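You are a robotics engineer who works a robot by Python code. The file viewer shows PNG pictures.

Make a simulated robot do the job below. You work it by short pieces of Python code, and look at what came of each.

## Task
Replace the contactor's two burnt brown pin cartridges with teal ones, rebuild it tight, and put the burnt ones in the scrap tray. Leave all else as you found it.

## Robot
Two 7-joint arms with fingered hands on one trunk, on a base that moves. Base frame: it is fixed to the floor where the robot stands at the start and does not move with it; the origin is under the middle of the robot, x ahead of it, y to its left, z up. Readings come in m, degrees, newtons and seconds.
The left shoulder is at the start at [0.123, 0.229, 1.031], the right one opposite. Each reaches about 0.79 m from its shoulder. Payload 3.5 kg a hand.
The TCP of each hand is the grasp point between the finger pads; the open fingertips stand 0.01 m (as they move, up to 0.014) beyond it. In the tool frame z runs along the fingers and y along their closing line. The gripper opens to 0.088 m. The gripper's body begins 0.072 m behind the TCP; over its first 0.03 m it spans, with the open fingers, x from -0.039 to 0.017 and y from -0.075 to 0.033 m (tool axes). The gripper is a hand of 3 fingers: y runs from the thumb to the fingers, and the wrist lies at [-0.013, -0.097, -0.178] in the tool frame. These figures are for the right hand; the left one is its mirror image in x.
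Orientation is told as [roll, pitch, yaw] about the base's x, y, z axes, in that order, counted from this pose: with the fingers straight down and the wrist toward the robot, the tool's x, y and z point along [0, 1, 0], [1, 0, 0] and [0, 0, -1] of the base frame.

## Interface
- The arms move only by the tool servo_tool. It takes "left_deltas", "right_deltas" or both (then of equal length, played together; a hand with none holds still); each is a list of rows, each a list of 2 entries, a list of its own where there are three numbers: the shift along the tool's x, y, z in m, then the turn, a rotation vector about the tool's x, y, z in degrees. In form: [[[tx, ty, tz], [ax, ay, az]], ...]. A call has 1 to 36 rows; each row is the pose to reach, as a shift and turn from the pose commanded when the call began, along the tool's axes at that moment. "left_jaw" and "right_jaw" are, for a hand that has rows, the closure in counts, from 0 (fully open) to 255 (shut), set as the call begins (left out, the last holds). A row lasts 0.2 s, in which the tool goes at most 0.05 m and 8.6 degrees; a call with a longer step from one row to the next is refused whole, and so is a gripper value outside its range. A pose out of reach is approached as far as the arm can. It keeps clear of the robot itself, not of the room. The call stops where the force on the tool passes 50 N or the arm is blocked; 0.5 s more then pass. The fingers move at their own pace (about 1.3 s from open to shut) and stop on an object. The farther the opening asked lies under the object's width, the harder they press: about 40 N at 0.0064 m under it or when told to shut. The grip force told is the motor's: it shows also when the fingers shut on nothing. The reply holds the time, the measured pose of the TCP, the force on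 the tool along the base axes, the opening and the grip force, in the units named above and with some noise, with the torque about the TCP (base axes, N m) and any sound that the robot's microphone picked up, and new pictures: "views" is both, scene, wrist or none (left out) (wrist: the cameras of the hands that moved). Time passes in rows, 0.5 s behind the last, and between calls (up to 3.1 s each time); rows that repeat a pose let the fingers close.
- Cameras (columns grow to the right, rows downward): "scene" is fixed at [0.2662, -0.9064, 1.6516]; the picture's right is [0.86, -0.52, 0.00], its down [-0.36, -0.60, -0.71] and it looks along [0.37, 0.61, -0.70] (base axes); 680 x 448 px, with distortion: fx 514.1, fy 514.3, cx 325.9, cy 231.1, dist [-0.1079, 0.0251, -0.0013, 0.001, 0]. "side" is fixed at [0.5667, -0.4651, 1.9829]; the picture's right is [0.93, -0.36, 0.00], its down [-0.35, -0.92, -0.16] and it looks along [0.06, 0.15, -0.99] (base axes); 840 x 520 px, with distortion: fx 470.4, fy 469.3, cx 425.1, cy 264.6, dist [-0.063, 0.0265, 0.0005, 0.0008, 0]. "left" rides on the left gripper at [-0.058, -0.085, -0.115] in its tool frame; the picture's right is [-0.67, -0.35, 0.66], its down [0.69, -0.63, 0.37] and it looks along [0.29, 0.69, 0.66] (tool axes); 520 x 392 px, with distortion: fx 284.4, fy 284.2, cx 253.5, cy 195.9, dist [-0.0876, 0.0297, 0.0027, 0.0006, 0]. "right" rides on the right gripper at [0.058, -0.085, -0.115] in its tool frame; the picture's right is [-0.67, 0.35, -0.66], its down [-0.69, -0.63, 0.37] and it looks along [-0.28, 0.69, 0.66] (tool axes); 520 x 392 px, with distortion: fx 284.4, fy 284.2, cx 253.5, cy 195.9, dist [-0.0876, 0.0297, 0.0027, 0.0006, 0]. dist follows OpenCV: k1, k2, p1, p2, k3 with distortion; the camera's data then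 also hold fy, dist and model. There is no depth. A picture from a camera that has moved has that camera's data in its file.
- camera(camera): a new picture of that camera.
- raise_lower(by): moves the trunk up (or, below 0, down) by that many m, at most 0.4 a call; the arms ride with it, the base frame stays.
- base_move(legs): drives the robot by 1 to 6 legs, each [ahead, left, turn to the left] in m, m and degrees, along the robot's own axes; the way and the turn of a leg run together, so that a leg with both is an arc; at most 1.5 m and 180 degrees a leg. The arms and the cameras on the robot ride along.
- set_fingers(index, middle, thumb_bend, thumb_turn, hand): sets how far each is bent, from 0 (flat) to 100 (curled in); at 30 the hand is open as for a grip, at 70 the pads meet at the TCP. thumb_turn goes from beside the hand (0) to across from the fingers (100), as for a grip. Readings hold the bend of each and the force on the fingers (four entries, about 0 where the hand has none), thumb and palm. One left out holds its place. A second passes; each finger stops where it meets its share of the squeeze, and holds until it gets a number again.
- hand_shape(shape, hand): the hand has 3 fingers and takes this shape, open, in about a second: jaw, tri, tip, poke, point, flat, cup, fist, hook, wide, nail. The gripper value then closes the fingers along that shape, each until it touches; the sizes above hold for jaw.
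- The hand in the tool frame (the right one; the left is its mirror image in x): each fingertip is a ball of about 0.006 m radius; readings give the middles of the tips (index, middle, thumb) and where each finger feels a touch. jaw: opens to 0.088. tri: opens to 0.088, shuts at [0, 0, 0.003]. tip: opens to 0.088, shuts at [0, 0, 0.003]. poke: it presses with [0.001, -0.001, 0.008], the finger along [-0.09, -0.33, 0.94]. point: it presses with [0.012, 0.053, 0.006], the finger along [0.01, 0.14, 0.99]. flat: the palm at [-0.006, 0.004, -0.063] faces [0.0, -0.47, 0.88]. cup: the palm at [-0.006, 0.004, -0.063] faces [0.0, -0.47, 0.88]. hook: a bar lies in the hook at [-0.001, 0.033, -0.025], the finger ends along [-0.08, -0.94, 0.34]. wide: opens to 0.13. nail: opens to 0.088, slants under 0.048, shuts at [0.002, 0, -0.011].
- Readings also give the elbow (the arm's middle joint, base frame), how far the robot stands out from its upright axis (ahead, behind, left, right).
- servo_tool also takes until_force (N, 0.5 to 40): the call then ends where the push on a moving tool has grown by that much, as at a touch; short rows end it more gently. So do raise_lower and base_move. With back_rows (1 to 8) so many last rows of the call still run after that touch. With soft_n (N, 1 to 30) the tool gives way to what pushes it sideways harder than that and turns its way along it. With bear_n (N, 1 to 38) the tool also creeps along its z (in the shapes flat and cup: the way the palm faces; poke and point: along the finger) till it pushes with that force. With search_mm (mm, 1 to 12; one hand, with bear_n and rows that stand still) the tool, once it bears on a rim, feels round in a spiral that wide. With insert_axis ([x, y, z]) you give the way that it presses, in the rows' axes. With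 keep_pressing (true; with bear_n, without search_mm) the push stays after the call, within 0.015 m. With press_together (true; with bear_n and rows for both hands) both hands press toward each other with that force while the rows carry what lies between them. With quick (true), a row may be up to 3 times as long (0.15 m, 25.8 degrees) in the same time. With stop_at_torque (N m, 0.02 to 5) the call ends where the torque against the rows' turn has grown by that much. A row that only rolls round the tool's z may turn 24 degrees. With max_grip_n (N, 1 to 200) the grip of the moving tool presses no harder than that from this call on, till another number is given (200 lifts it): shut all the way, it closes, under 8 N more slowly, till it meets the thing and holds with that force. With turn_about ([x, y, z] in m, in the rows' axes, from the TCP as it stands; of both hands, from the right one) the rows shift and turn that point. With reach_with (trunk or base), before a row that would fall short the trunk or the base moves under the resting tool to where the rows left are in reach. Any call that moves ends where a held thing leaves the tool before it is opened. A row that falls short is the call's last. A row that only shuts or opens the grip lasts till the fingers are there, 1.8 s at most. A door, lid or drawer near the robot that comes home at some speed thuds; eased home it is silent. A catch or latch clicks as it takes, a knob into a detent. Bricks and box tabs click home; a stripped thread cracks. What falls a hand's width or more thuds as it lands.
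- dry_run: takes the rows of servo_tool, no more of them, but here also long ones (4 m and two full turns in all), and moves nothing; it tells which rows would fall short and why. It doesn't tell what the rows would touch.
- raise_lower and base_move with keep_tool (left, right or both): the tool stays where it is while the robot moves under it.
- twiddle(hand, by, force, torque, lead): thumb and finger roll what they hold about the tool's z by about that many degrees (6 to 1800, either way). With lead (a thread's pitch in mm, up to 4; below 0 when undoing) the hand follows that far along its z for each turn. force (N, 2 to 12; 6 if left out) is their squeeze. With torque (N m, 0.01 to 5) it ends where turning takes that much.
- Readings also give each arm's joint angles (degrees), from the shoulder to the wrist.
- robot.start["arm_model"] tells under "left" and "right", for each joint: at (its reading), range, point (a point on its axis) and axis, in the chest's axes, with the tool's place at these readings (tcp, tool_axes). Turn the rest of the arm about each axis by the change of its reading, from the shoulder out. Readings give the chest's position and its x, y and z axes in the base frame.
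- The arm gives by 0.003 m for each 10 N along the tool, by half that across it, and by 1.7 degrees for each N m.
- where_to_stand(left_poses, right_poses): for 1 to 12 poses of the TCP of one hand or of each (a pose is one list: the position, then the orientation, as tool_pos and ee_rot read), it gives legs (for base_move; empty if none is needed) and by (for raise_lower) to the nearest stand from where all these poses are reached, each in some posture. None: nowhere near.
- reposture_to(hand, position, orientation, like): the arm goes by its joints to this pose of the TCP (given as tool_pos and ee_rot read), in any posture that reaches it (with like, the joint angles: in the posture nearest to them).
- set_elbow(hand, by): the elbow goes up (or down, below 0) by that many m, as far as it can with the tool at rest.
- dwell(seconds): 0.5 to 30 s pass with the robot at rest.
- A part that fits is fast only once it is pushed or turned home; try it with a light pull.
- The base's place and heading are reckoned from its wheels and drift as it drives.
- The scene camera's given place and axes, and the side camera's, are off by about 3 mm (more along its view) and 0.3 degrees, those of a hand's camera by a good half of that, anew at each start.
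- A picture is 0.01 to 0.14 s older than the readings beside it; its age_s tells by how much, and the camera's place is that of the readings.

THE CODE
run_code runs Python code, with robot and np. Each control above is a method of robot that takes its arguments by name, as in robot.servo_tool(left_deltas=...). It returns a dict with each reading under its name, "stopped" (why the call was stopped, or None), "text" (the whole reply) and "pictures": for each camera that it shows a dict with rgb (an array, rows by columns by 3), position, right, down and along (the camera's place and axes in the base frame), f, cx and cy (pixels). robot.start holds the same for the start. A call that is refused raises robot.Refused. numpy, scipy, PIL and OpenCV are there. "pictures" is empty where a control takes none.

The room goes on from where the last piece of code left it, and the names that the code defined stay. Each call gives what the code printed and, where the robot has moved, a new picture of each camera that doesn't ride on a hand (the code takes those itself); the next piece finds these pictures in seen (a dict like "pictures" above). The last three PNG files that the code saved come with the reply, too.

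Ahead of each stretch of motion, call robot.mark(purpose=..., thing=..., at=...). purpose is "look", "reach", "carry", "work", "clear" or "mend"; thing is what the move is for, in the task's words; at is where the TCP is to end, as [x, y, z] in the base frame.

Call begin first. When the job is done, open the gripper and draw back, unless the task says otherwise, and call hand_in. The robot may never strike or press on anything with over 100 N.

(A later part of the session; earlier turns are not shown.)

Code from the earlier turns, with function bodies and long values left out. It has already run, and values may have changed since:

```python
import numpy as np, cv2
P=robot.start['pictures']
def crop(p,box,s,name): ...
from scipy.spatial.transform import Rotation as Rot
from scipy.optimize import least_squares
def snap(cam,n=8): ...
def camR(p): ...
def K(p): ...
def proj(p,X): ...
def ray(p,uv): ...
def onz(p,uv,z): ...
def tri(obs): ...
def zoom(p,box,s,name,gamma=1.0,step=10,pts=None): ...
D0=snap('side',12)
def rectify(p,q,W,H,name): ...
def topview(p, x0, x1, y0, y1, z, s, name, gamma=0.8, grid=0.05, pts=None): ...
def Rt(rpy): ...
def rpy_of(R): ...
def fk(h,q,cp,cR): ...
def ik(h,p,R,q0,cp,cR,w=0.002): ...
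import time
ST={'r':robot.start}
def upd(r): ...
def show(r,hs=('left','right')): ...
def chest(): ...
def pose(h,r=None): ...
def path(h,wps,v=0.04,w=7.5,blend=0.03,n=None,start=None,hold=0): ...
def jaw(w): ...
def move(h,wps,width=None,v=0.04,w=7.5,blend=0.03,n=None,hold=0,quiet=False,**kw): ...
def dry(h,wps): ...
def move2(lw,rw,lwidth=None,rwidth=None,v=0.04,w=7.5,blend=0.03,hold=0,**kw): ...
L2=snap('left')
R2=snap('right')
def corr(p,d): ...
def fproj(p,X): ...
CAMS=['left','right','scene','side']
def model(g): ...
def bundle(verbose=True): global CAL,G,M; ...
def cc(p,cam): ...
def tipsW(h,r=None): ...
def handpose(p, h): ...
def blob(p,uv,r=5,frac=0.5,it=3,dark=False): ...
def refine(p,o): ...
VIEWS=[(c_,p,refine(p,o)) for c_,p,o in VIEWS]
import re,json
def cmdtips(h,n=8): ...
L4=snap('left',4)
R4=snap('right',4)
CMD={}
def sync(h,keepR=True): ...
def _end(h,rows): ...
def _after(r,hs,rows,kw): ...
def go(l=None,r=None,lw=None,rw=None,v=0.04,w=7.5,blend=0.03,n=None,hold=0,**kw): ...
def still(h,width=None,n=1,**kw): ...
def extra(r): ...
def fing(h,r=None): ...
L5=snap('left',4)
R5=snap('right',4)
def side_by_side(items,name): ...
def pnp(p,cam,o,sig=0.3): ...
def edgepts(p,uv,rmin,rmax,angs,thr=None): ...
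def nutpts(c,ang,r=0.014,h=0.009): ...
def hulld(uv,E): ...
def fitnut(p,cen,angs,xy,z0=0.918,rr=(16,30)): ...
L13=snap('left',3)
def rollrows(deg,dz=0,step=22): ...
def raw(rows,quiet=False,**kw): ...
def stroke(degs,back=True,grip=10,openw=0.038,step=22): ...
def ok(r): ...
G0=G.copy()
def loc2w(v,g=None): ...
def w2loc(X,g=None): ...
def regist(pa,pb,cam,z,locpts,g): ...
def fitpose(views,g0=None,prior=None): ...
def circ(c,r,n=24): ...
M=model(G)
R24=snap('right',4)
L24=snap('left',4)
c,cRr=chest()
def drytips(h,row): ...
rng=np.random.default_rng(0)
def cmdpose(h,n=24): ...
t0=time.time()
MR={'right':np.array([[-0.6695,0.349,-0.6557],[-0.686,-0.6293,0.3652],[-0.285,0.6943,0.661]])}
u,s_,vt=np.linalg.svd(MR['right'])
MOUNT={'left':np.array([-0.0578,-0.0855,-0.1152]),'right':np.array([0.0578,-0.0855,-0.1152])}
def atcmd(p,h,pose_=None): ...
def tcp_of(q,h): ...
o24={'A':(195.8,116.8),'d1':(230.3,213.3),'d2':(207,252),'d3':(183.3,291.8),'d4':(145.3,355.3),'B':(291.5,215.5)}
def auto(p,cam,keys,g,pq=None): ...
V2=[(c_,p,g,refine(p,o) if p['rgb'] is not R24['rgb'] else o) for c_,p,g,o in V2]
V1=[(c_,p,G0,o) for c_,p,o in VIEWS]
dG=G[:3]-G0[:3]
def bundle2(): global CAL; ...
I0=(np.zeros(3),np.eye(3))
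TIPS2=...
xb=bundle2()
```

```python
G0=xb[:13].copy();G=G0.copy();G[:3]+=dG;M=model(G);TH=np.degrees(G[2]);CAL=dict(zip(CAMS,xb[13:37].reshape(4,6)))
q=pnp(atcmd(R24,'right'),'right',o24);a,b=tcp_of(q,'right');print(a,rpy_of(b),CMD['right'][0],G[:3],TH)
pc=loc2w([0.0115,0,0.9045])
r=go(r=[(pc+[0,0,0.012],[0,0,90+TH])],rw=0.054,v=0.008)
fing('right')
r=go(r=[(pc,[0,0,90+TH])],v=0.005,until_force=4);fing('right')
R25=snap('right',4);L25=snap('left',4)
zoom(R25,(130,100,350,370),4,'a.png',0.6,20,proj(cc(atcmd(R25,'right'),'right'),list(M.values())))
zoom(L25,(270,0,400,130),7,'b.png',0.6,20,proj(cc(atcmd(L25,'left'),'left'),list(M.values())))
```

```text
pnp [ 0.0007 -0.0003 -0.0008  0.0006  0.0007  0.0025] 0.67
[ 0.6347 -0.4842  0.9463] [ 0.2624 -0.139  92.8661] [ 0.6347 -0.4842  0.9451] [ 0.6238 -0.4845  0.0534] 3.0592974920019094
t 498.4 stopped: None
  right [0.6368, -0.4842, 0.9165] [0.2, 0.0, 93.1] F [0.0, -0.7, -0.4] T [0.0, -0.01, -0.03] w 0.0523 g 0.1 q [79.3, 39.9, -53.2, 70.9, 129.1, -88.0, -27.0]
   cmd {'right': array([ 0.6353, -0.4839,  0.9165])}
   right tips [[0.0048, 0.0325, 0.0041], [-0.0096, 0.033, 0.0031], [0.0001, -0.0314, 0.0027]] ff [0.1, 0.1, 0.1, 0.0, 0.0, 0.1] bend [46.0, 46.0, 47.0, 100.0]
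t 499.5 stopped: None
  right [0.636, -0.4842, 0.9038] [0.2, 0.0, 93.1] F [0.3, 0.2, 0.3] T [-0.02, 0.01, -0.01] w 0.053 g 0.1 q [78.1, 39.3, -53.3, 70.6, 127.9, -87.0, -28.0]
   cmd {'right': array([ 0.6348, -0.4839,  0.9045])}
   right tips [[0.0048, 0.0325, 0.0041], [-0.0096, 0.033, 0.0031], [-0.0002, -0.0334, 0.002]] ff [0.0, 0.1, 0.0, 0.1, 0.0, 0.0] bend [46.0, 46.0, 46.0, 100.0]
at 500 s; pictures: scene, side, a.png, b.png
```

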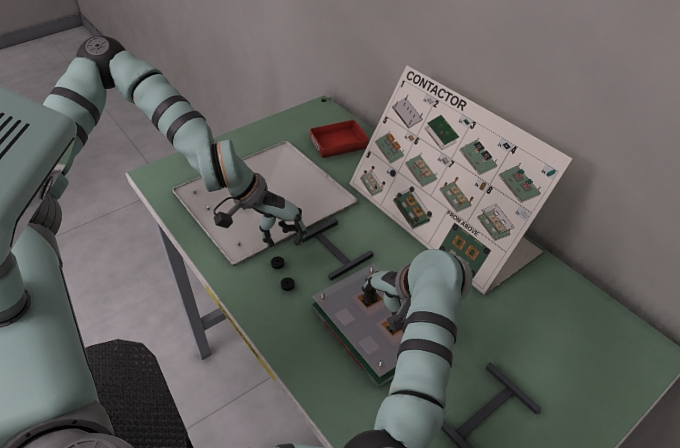

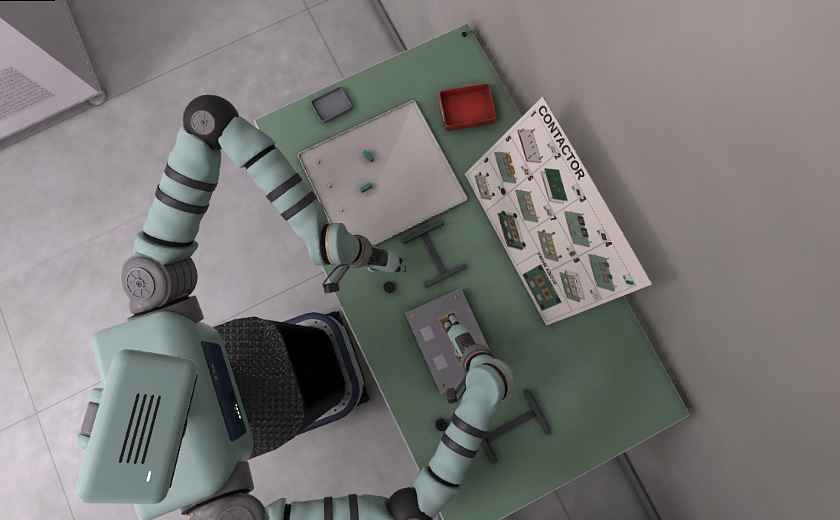

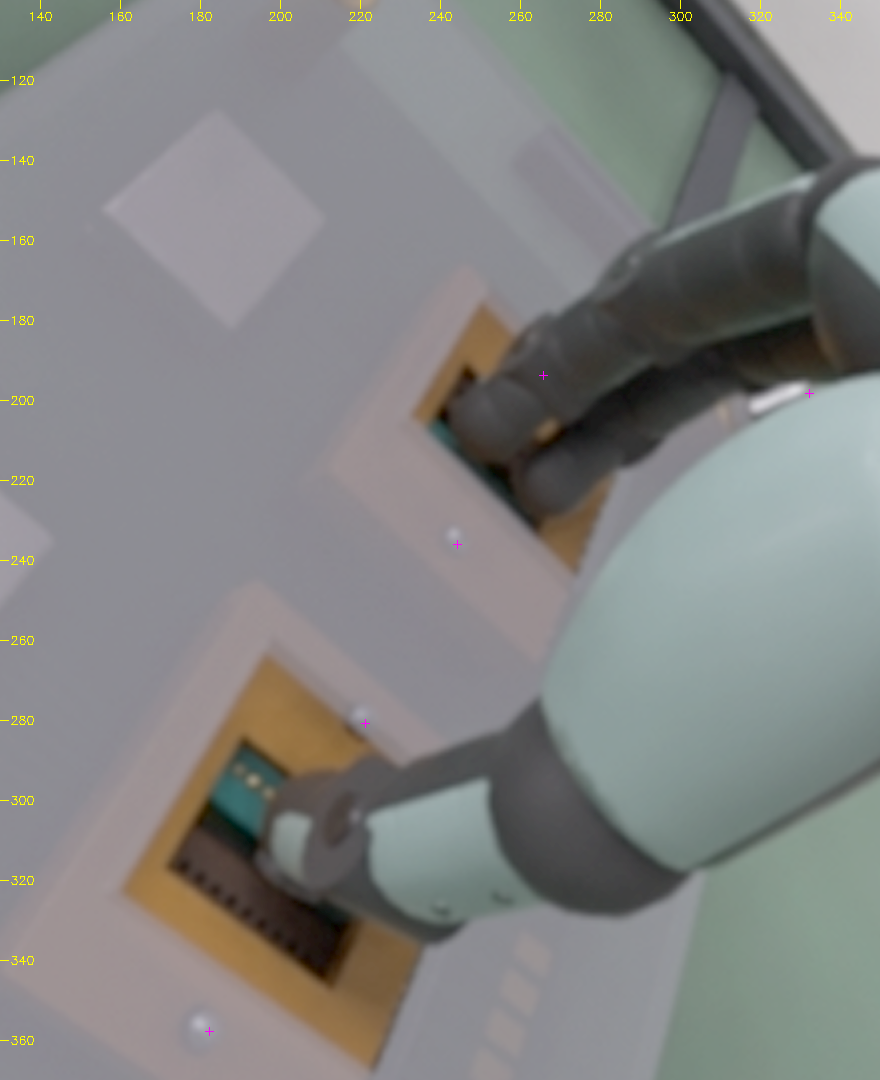

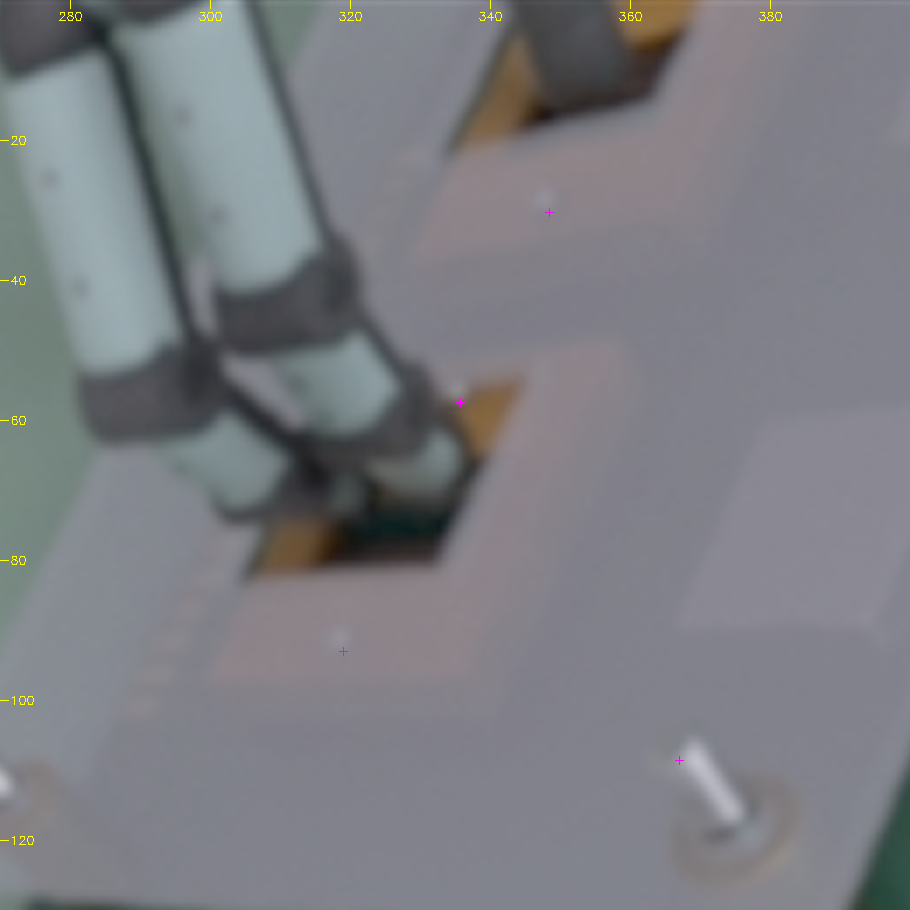

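```python
q=pnp(atcmd(R25,'right'),'right',{'d2':(243.3,234),'d3':(220,278.7),'d4':(180.3,356.8),'B':(331,197)});a,b=tcp_of(q,'right');print(a,rpy_of(b))
robot.mark(purpose='reach',thing='clear cover',at=pc.tolist())
r=still('right',0,max_grip_n=20,n=2);fing('right')
COV_GRIP=(CMD['right'][0].copy(),CMD['right'][1].copy())
R26=snap('right',4);L26=snap('left',4)
zoom(R26,(130,100,350,370),4,'a.png',0.6,20)
zoom(L26,(270,0,400,130),7,'b.png',0.6,20)
```

```text
pnp [ 0.0003  0.001   0.0007 -0.0007  0.0025  0.0005] 0.51
[ 0.6362 -0.4838  0.9041] [-0.0841 -0.0812 92.9608]
t 501.2 stopped: None
  right [0.6358, -0.484, 0.9039] [0.1, 0.0, 93.1] F [-1.0, 0.7, -1.5] T [0.0, -0.01, 0.0] w 0.0319 g 20.2 q [78.1, 39.4, -53.3, 70.6, 127.9, -87.0, -28.0]
   >> left_mean force: [-0.09, -0.07, 0.0]
   >> right_mean force: [0.02, 0.44, -0.2]
   >> right_touch: [[0.0048, 0.0184, 0.0031], [-0.0092, 0.0186, 0.0033], [-0.0002, -0.0212, 0.0016]]
   right tips [[0.0047, 0.0216, 0.003], [-0.0095, 0.0227, 0.003], [0.0006, -0.0239, 0.0017]] ff [12.4, 7.1, 0.0, 0.0, 18.8, 0.0] bend [55.0, 55.0, 55.0, 100.0]
at 501 s; pictures: scene, side, a.png, b.png
```

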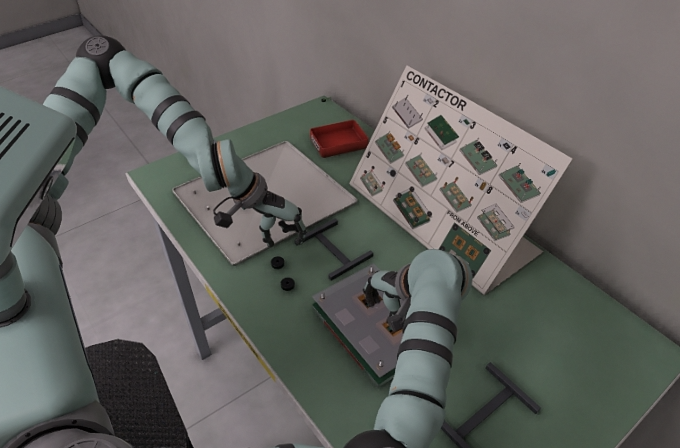

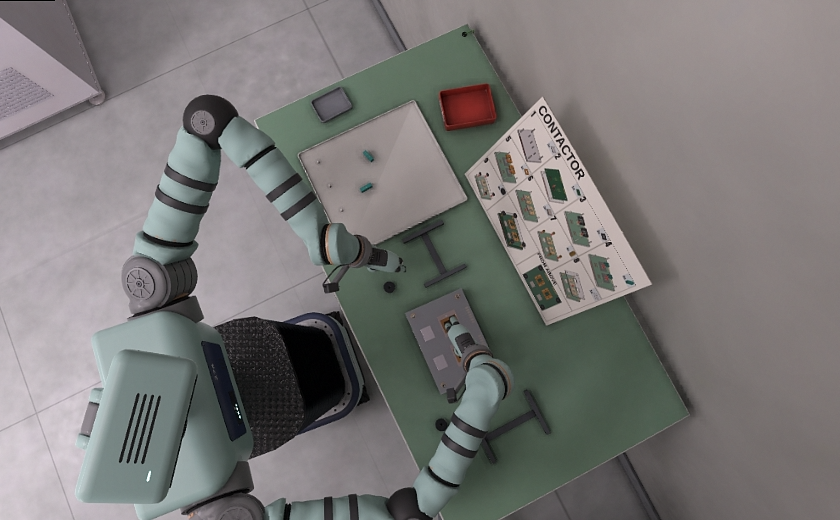

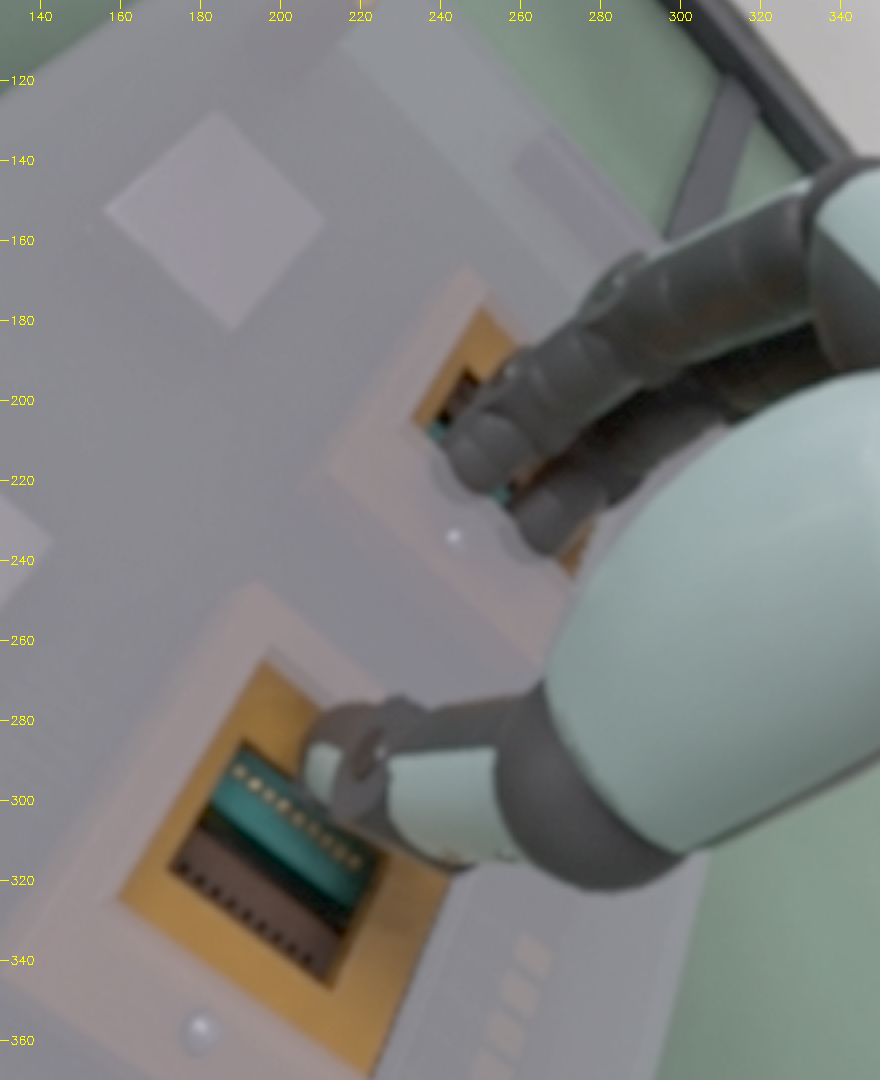

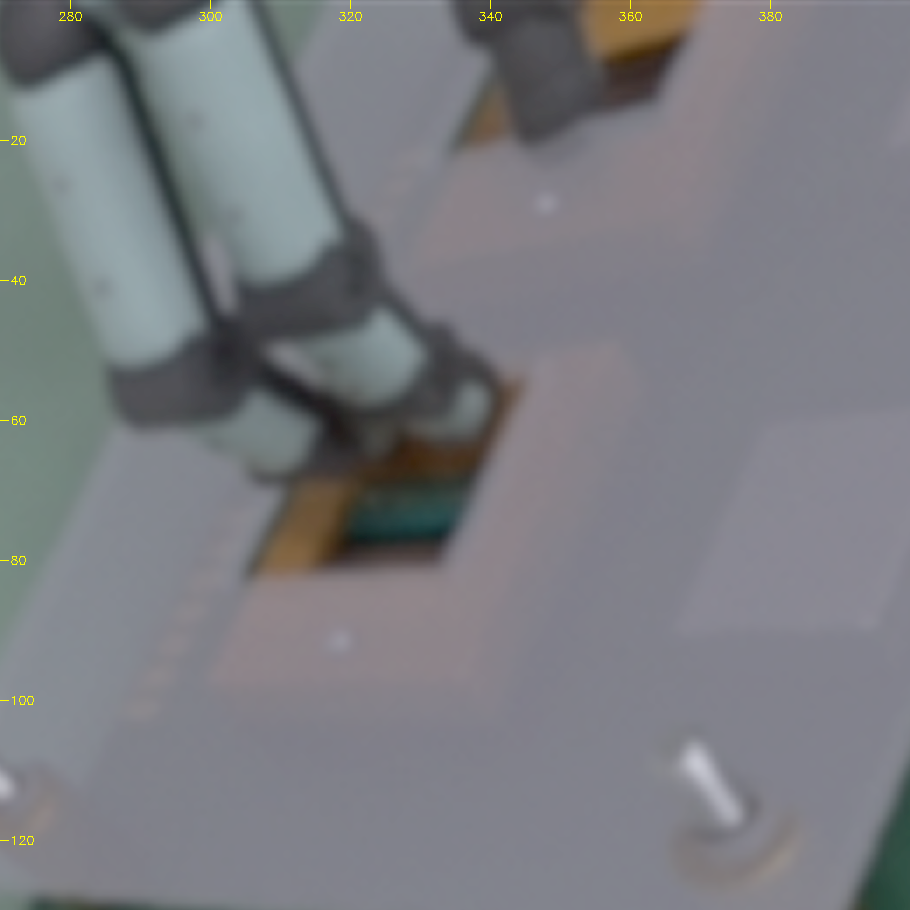

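```python
robot.mark(purpose='carry',thing='clear cover',at=[0.68,-0.72,0.877])
p=CMD['right'][0].copy()
r=go(r=[(p+[0,0,0.022],None)],v=0.004,until_force=8);fing('right')
R27=snap('right',4);L27=snap('left',4)
zoom(R27,(0,0,400,392),3,'a.png',0.6,20)
zoom(L27,(230,0,480,180),4,'b.png',0.6,20)
for uv in ((472,418.3),(494,462.3),(525.5,390),(548,433)): print(onz(cc(D0,'side'),uv,0.872))
```

```text
t 502.9 stopped: None
  right [0.6358, -0.4842, 0.9267] [0.1, 0.0, 93.1] F [-0.4, -0.5, -0.4] T [0.03, 0.02, -0.02] w 0.0314 g 20.1 q [80.0, 40.4, -52.9, 71.4, 129.7, -88.8, -25.9]
   >> right_touch: [[0.0057, 0.0189, 0.003], [-0.0094, 0.0193, 0.0032], [0.0009, -0.0204, 0.0028]]
   cmd {'right': array([ 0.635 , -0.4837,  0.9266])}
   right tips [[0.0047, 0.0216, 0.003], [-0.0095, 0.0227, 0.003], [0.0002, -0.0238, 0.0037]] ff [12.2, 6.9, 0.0, 0.0, 19.2, 0.0] bend [55.0, 55.0, 55.0, 100.0]
[ 0.6055 -0.6686  0.872 ]
[ 0.6162 -0.7772  0.872 ]
[ 0.7445 -0.6542  0.872 ]
[ 0.7558 -0.7623  0.872 ]
at 503 s; pictures: scene, side, a.png, b.png
```

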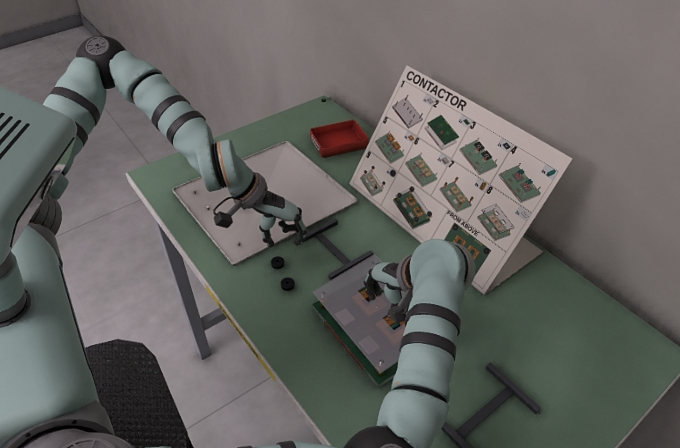

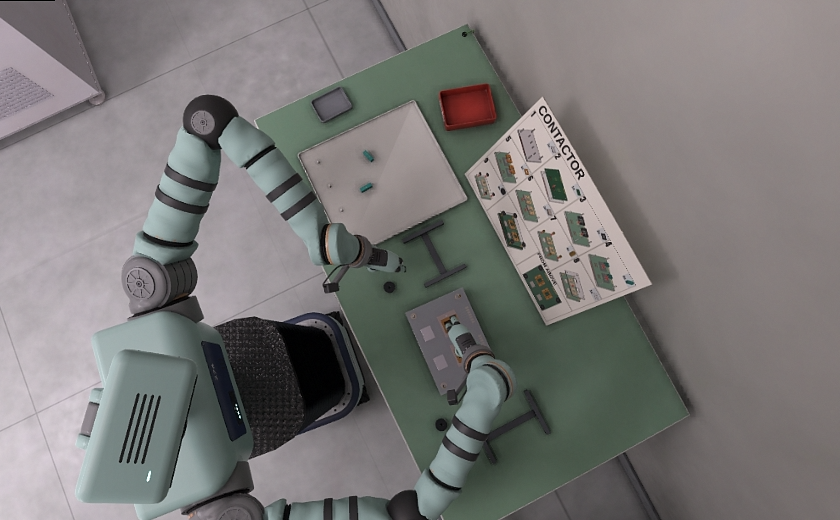

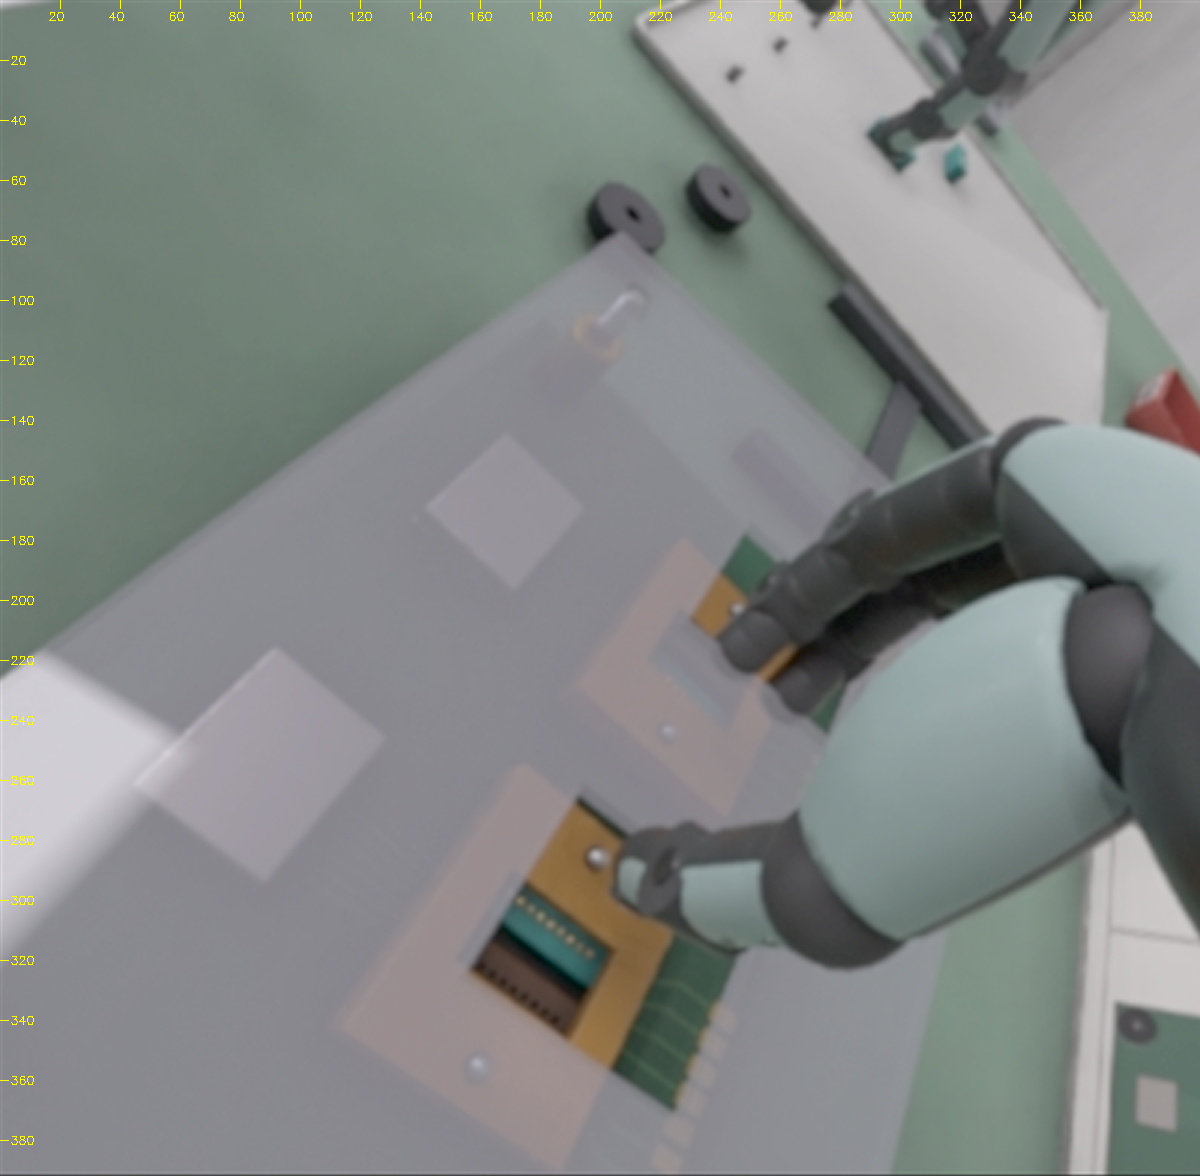

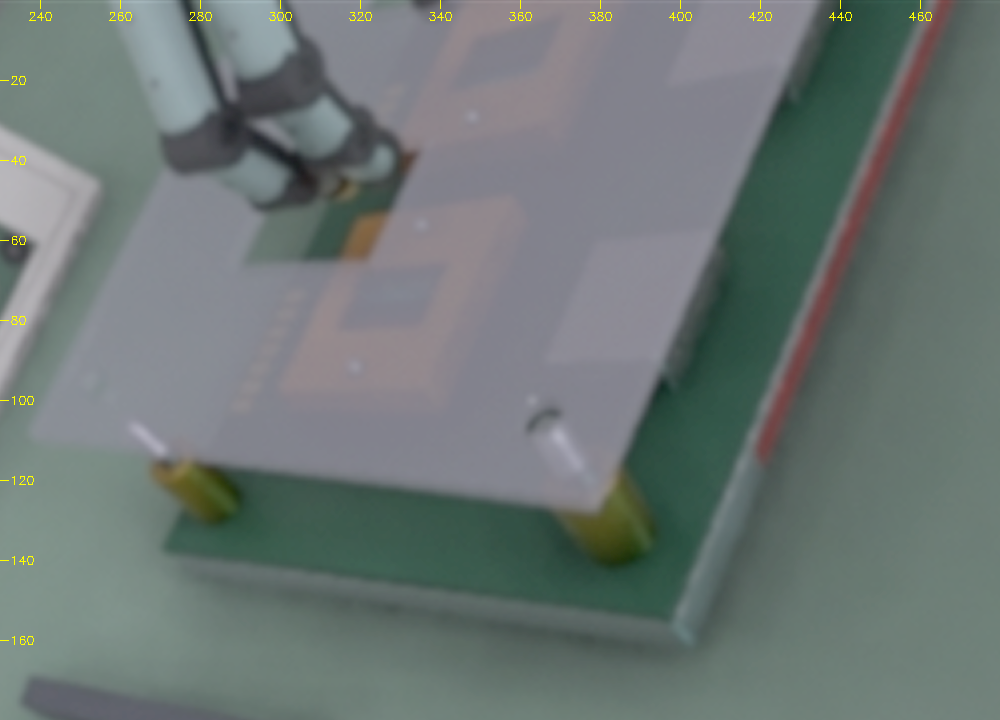

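```python
S27=snap('scene',6);D27=snap('side',6)
zoom(S27,(300,240,430,400),7,'a.png',0.7,10)
zoom(L27,(230,60,420,150),6,'b.png',0.6,10)
qL=pnp(atcmd(L27,'left'),'left',{'d1':(318.7,91.3),'d2':(335.2,56),'d3':(348,29),'brdA':(398.5,154.7)})
def zof(q,uv,xy):
    d=ray(q,uv);t=((np.array(xy)-q['position'][:2])@d[:2])/(d[:2]@d[:2]);X=q['position']+t*d;return X[2].round(4),(X[:2]-xy).round(4)
print('A corner',zof(qL,(380,128),loc2w([-0.072,0.1,0])[:2]),'B corner',zof(qL,(237,109),loc2w([0.072,0.1,0])[:2]))
print('A hole',zof(qL,(366,105),M['A'][:2]))
```

```text
pnp [ 0.0004  0.0008 -0.     -0.0019  0.0005 -0.0004] 0.28
A corner (np.float64(0.9142), array([0.0002, 0.0002])) B corner (np.float64(0.9302), array([-0.0005, -0.0017]))
A hole (np.float64(0.9172), array([-0.0004, -0.0004]))
at 503 s; pictures: a.png, b.png
```

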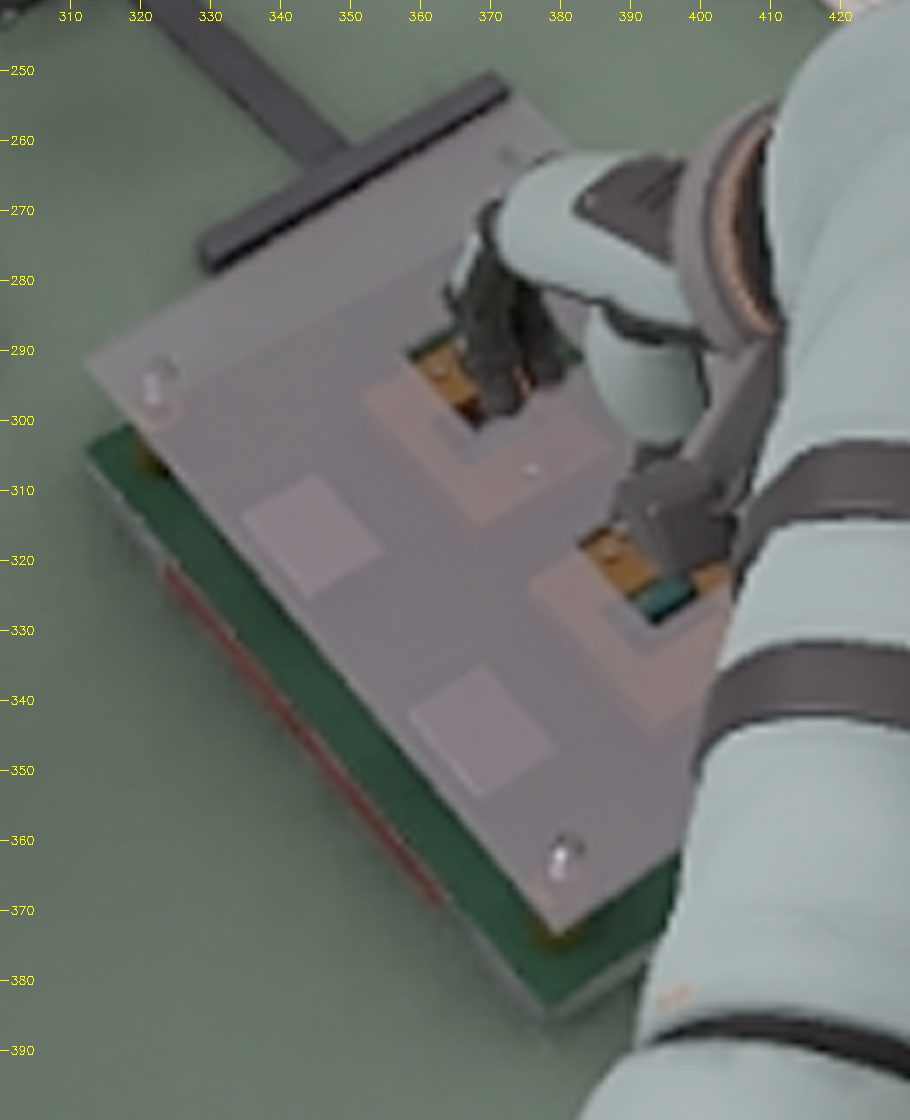

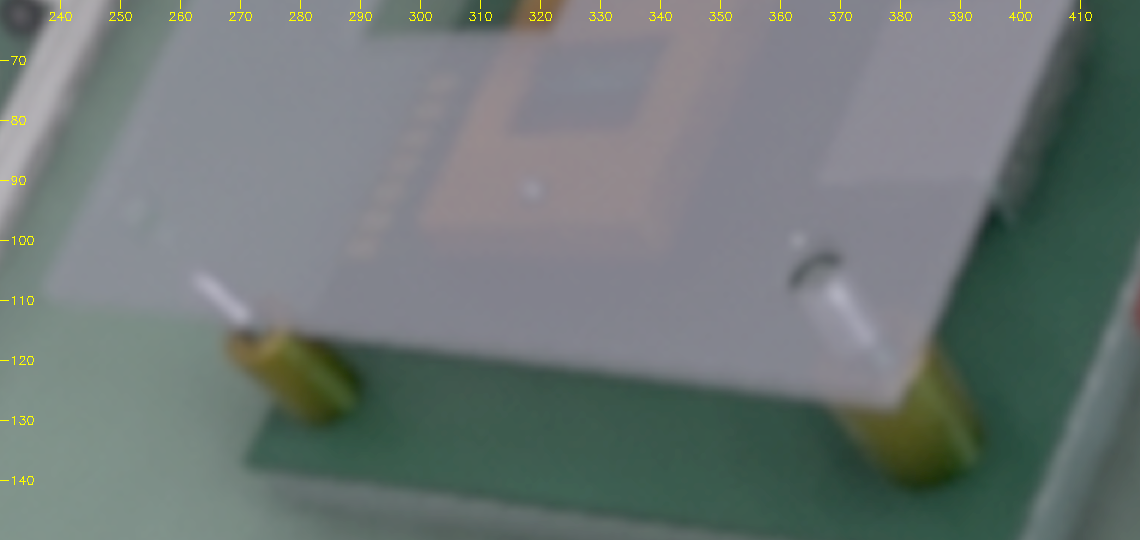

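```python
L28=snap('left',4);R28=snap('right',4)
print(L27['age_s'],L28['age_s'],L27['position'],L28['position'])
d=np.abs(L28['rgb'].astype(int)-L27['rgb']).sum(2);print(d[60:150,230:420].mean(),d[60:150,230:420].max())
side_by_side([(L27,(340,80,410,145),8,0.6),(L28,(340,80,410,145),8,0.6)],'a.png')
side_by_side([(R26,(180,60,260,135),7,0.7),(R28,(180,60,260,135),7,0.7)],'b.png')
```

```text
0.027 0.027 [ 0.447  -0.3048  1.0708] [ 0.447  -0.3048  1.0708]
17.313216374269008 37
at 503 s; pictures: a.png, b.png
```

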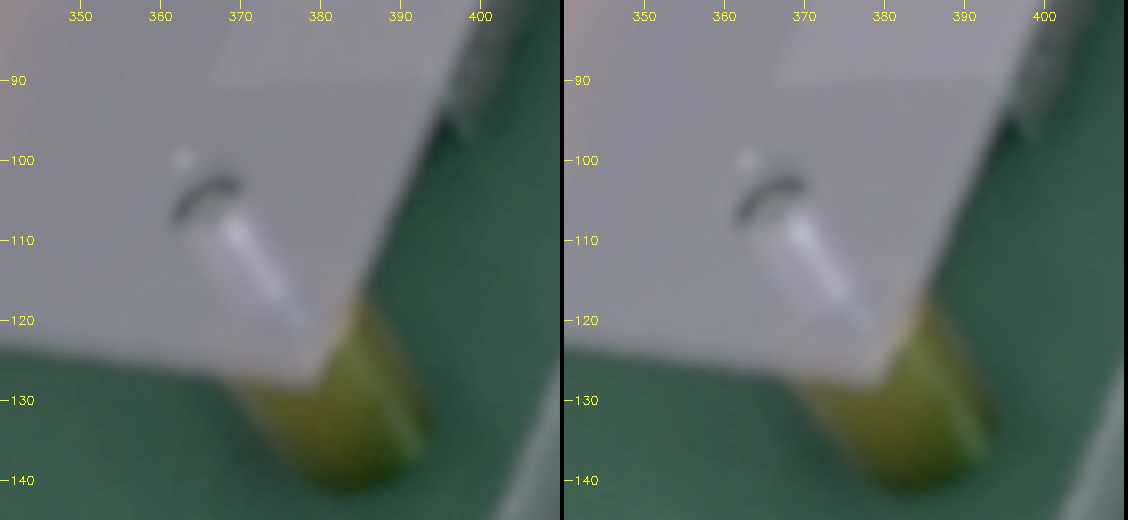

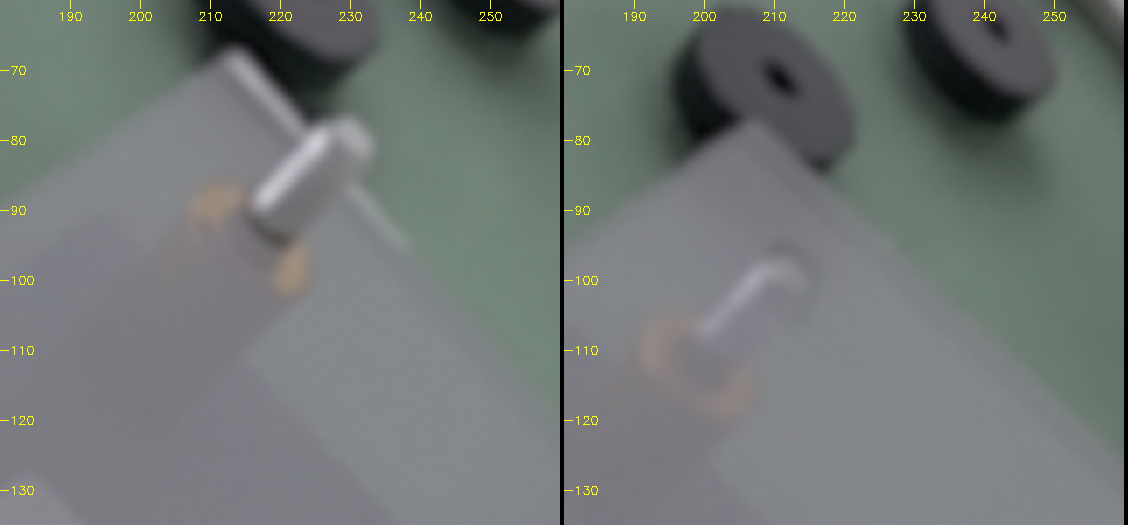

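```python
p=CMD['right'][0].copy()
r=go(r=[(p+[0,0,0.022],None)],v=0.005,until_force=6);fing('right')
R29=snap('right',4);L29=snap('left',4)
zoom(R29,(0,0,400,392),2,'a.png',0.6,20)
zoom(L29,(200,0,480,180),4,'b.png',0.6,20)
```

```text
t 504.7 stopped: None
  right [0.6371, -0.4842, 0.9497] [0.1, 0.0, 93.1] F [-0.1, -0.2, -1.2] T [-0.03, -0.05, -0.04] w 0.0313 g 19.8 q [83.2, 41.7, -54.3, 71.4, 132.7, -89.7, -24.6]
   >> right_touch: [[0.0051, 0.019, 0.0031], [-0.0087, 0.0198, 0.003], [-0.0008, -0.0215, 0.002]]
   cmd {'right': array([ 0.6349, -0.4838,  0.9484])}
   right tips [[0.0047, 0.0216, 0.003], [-0.0095, 0.0227, 0.003], [-0.0011, -0.0236, 0.002]] ff [12.4, 7.9, 0.0, 0.0, 20.4, 0.0] bend [55.0, 55.0, 55.0, 100.0]
at 505 s; pictures: scene, side, a.png, b.png
```

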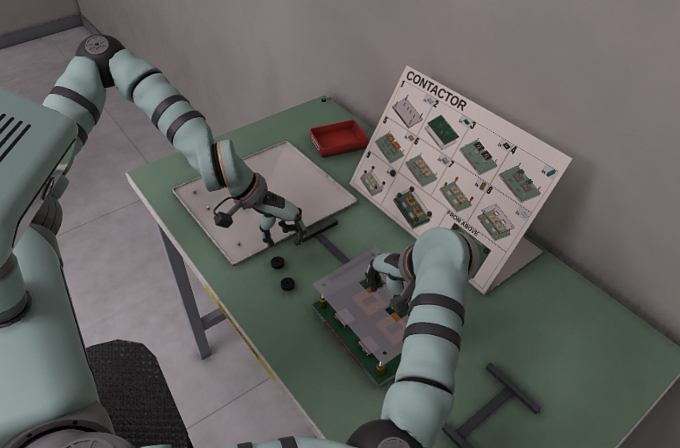

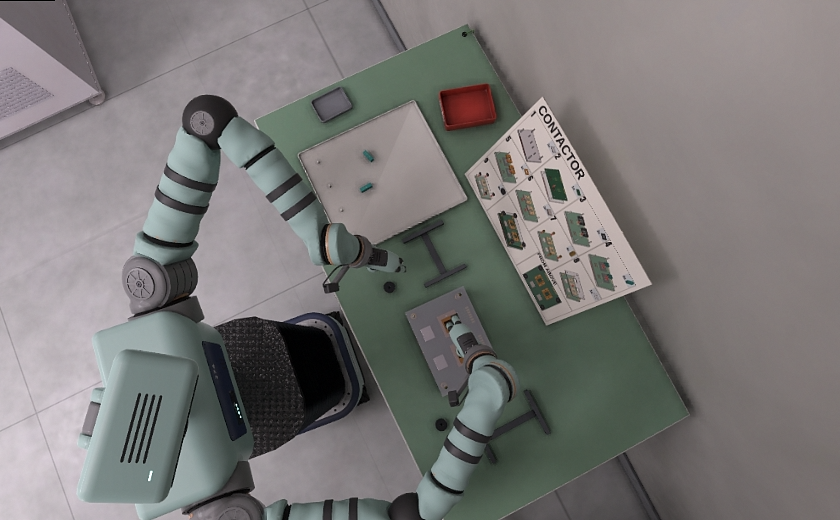

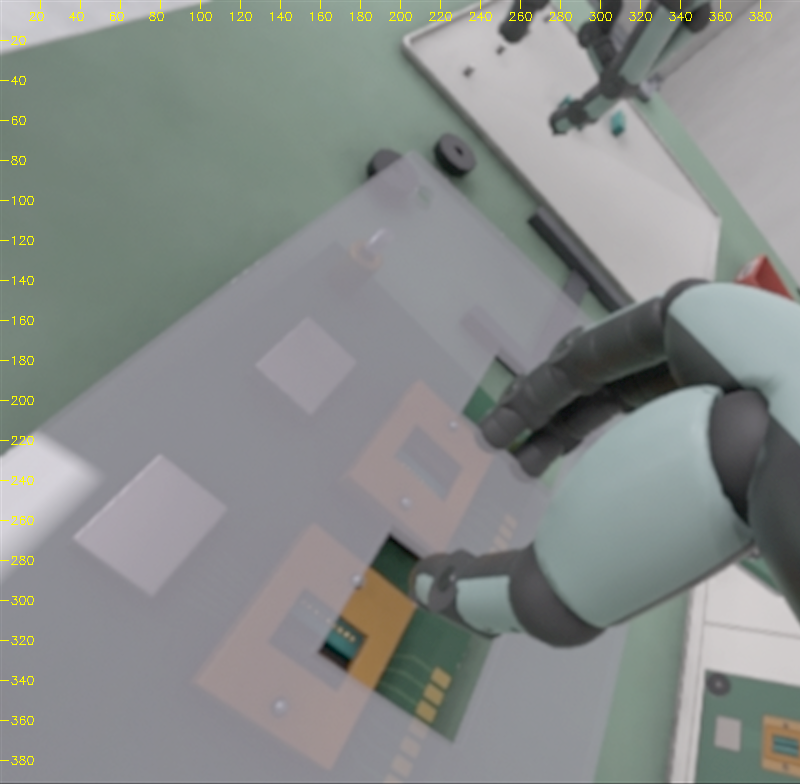

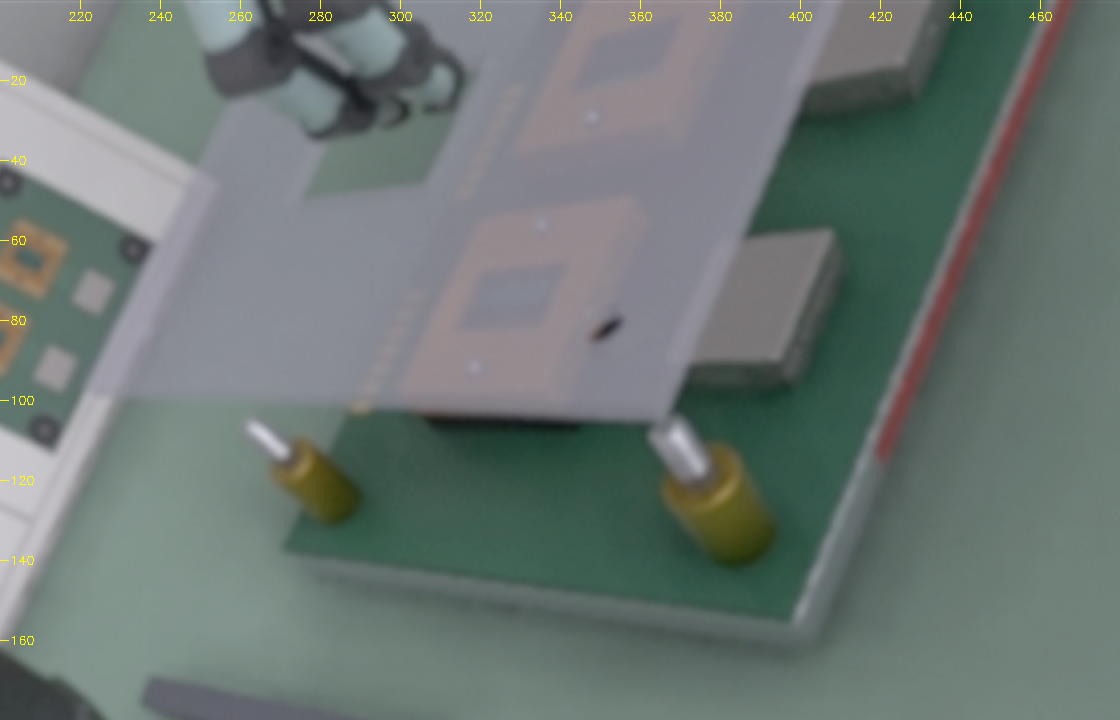

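```python
ph=np.array([0.6817,-0.7275])
r=go(r=[([0.665,-0.63,0.952],[0,0,45]),([*ph,0.94],[0,0,5.7]),([*ph,0.890],[0,0,5.7])],v=0.03,w=6.5,blend=0.025);fing('right')
R30=snap('right',3)
r=go(r=[([*ph,0.874],None)],v=0.003,until_force=5);fing('right')
R31=snap('right',3)
side_by_side([(R30,(0,0,400,392),2,0.6,20),(R31,(0,0,400,392),2,0.6,20)],'a.png')
```

```text
t 509.0 stopped: None
  right [0.6826, -0.7276, 0.8896] [0.3, 0.3, 5.7] F [-0.3, -0.1, -1.2] T [-0.04, -0.01, 0.04] w 0.031 g 20.5 q [71.1, 71.0, -63.1, 90.1, 82.6, -60.6, 53.2]
   >> right_touch: [[0.0058, 0.0188, 0.0031], [-0.0088, 0.0191, 0.0026], [0.0013, -0.0214, 0.0023]]
   cmd {'right': array([ 0.6817, -0.7275,  0.89  ])}
   right tips [[0.0047, 0.0216, 0.003], [-0.0095, 0.0227, 0.003], [0.0015, -0.0243, 0.0016]] ff [13.2, 7.2, 0.0, 0.0, 20.2, 0.1] bend [55.0, 55.0, 55.0, 100.0]
t 511.3 stopped: stopped in row 7 (right hand): the force on the tool changed by as much as was asked; the commanded pose now lies on the row's line, as far along as the tool got
  right [0.683, -0.7274, 0.8771] [0.3, 0.2, 5.7] F [0.5, 0.2, 0.2] T [0.01, -0.04, -0.02] w 0.031 g 20.0 q [69.9, 70.1, -63.3, 89.4, 80.9, -59.2, 53.1]
   >> right_touch: [[0.0055, 0.0185, 0.0037], [-0.009, 0.0193, 0.0027], [-0.0001, -0.021, 0.0025]]
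   >> stopped in row 7 (right hand): the force on the tool changed by as much as was asked; the commanded pose now lies on the row's line, as far along as the tool got
   cmd {'right': array([ 0.6823, -0.7275,  0.8761])}
   right tips [[0.0047, 0.0216, 0.003], [-0.0095, 0.0227, 0.003], [0.0007, -0.0243, 0.0021]] ff [12.7, 7.5, 0.1, 0.0, 20.4, 0.0] bend [55.0, 55.0, 55.0, 100.0]
at 511 s; pictures: scene, side, a.png
```

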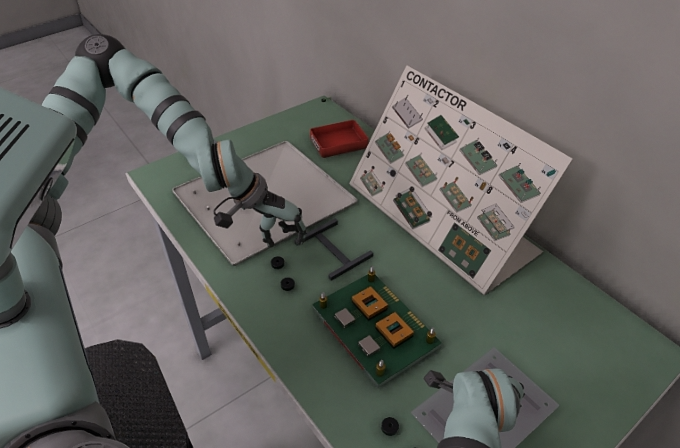

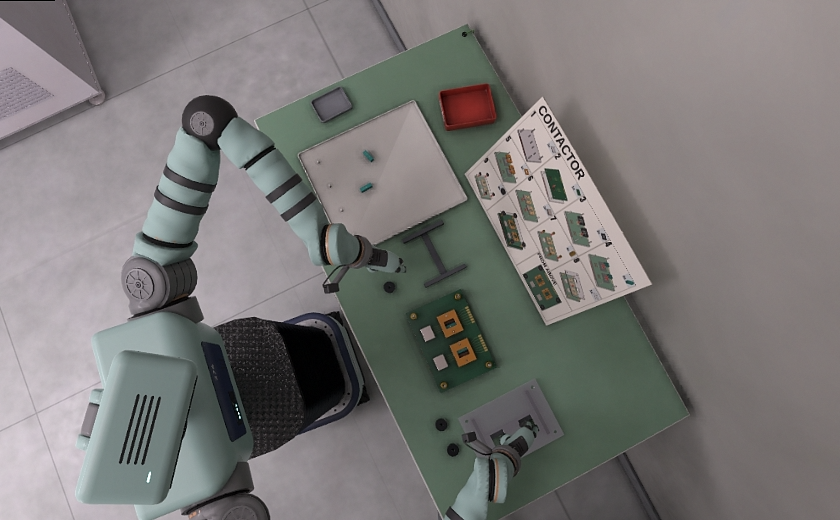

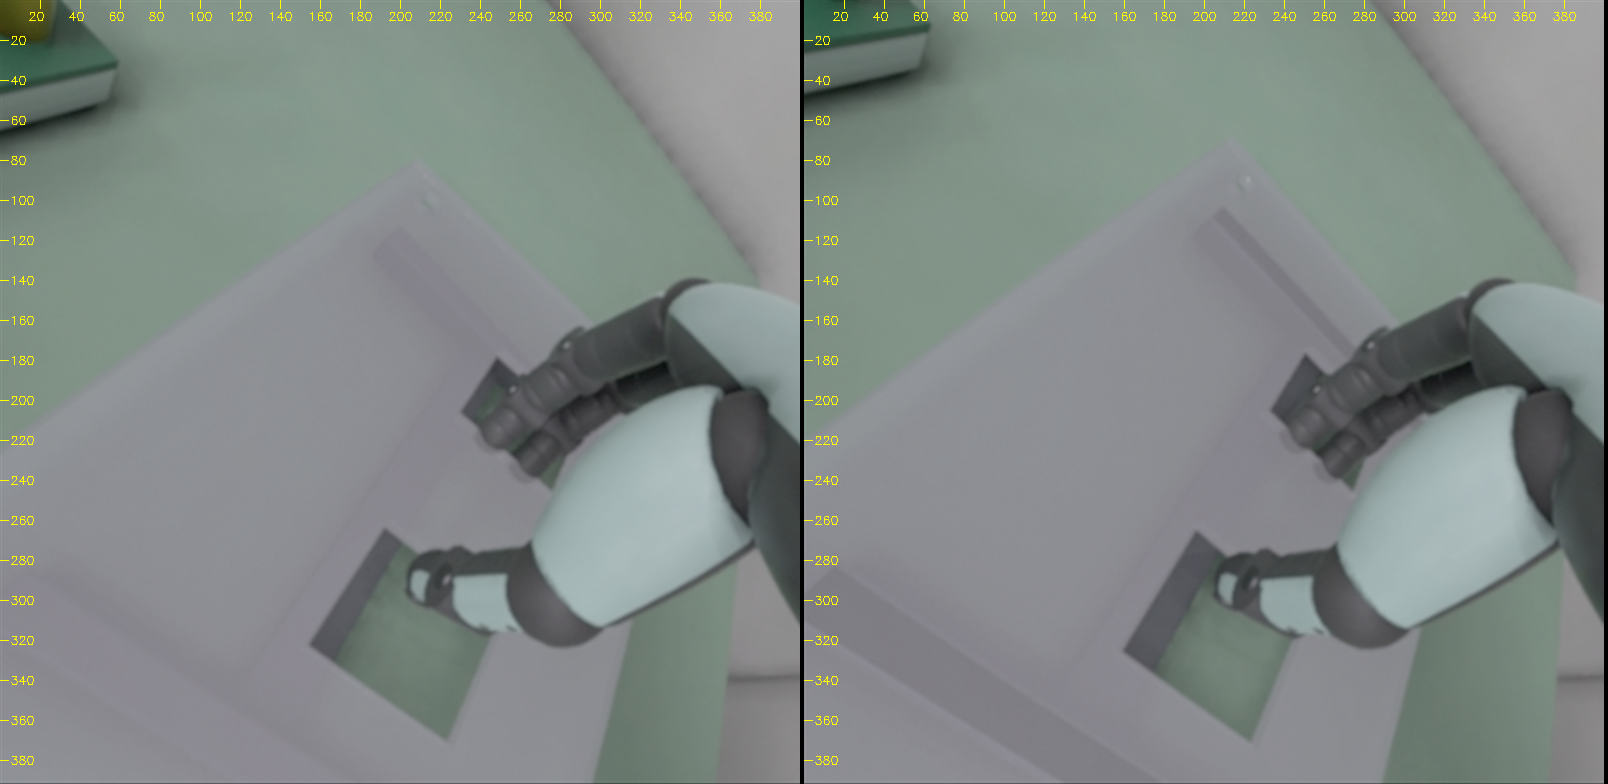

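```python
robot.mark(purpose='clear',thing='clear cover',at=CMD['right'][0].tolist())
COV_REST=(CMD['right'][0].copy(),CMD['right'][1].copy())
r=still('right',0.054)
R32=snap('right',4);L32=snap('left',8);S32=snap('scene',12);D32=snap('side',12)
zoom(L32,(280,0,400,120),9,'a.png',0.6,10)
zoom(S32,(335,275,425,355),12,'b.png',0.6,10)
zoom(D32,(425,300,490,375),14,'c.png',0.6,10)
```

```text
t 512.6 stopped: None
  right [0.683, -0.7273, 0.8767] [0.3, 0.3, 5.7] F [0.3, -0.3, -0.3] T [-0.03, 0.0, 0.0] w 0.0544 g 0.0 q [69.9, 70.1, -63.3, 89.4, 81.0, -59.2, 53.1]
   >> left_mean force: [0.13, -0.17, 0.18]
   >> right_mean force: [0.04, -0.23, 0.92]
at 513 s; pictures: scene, side, a.png, b.png, c.png
```

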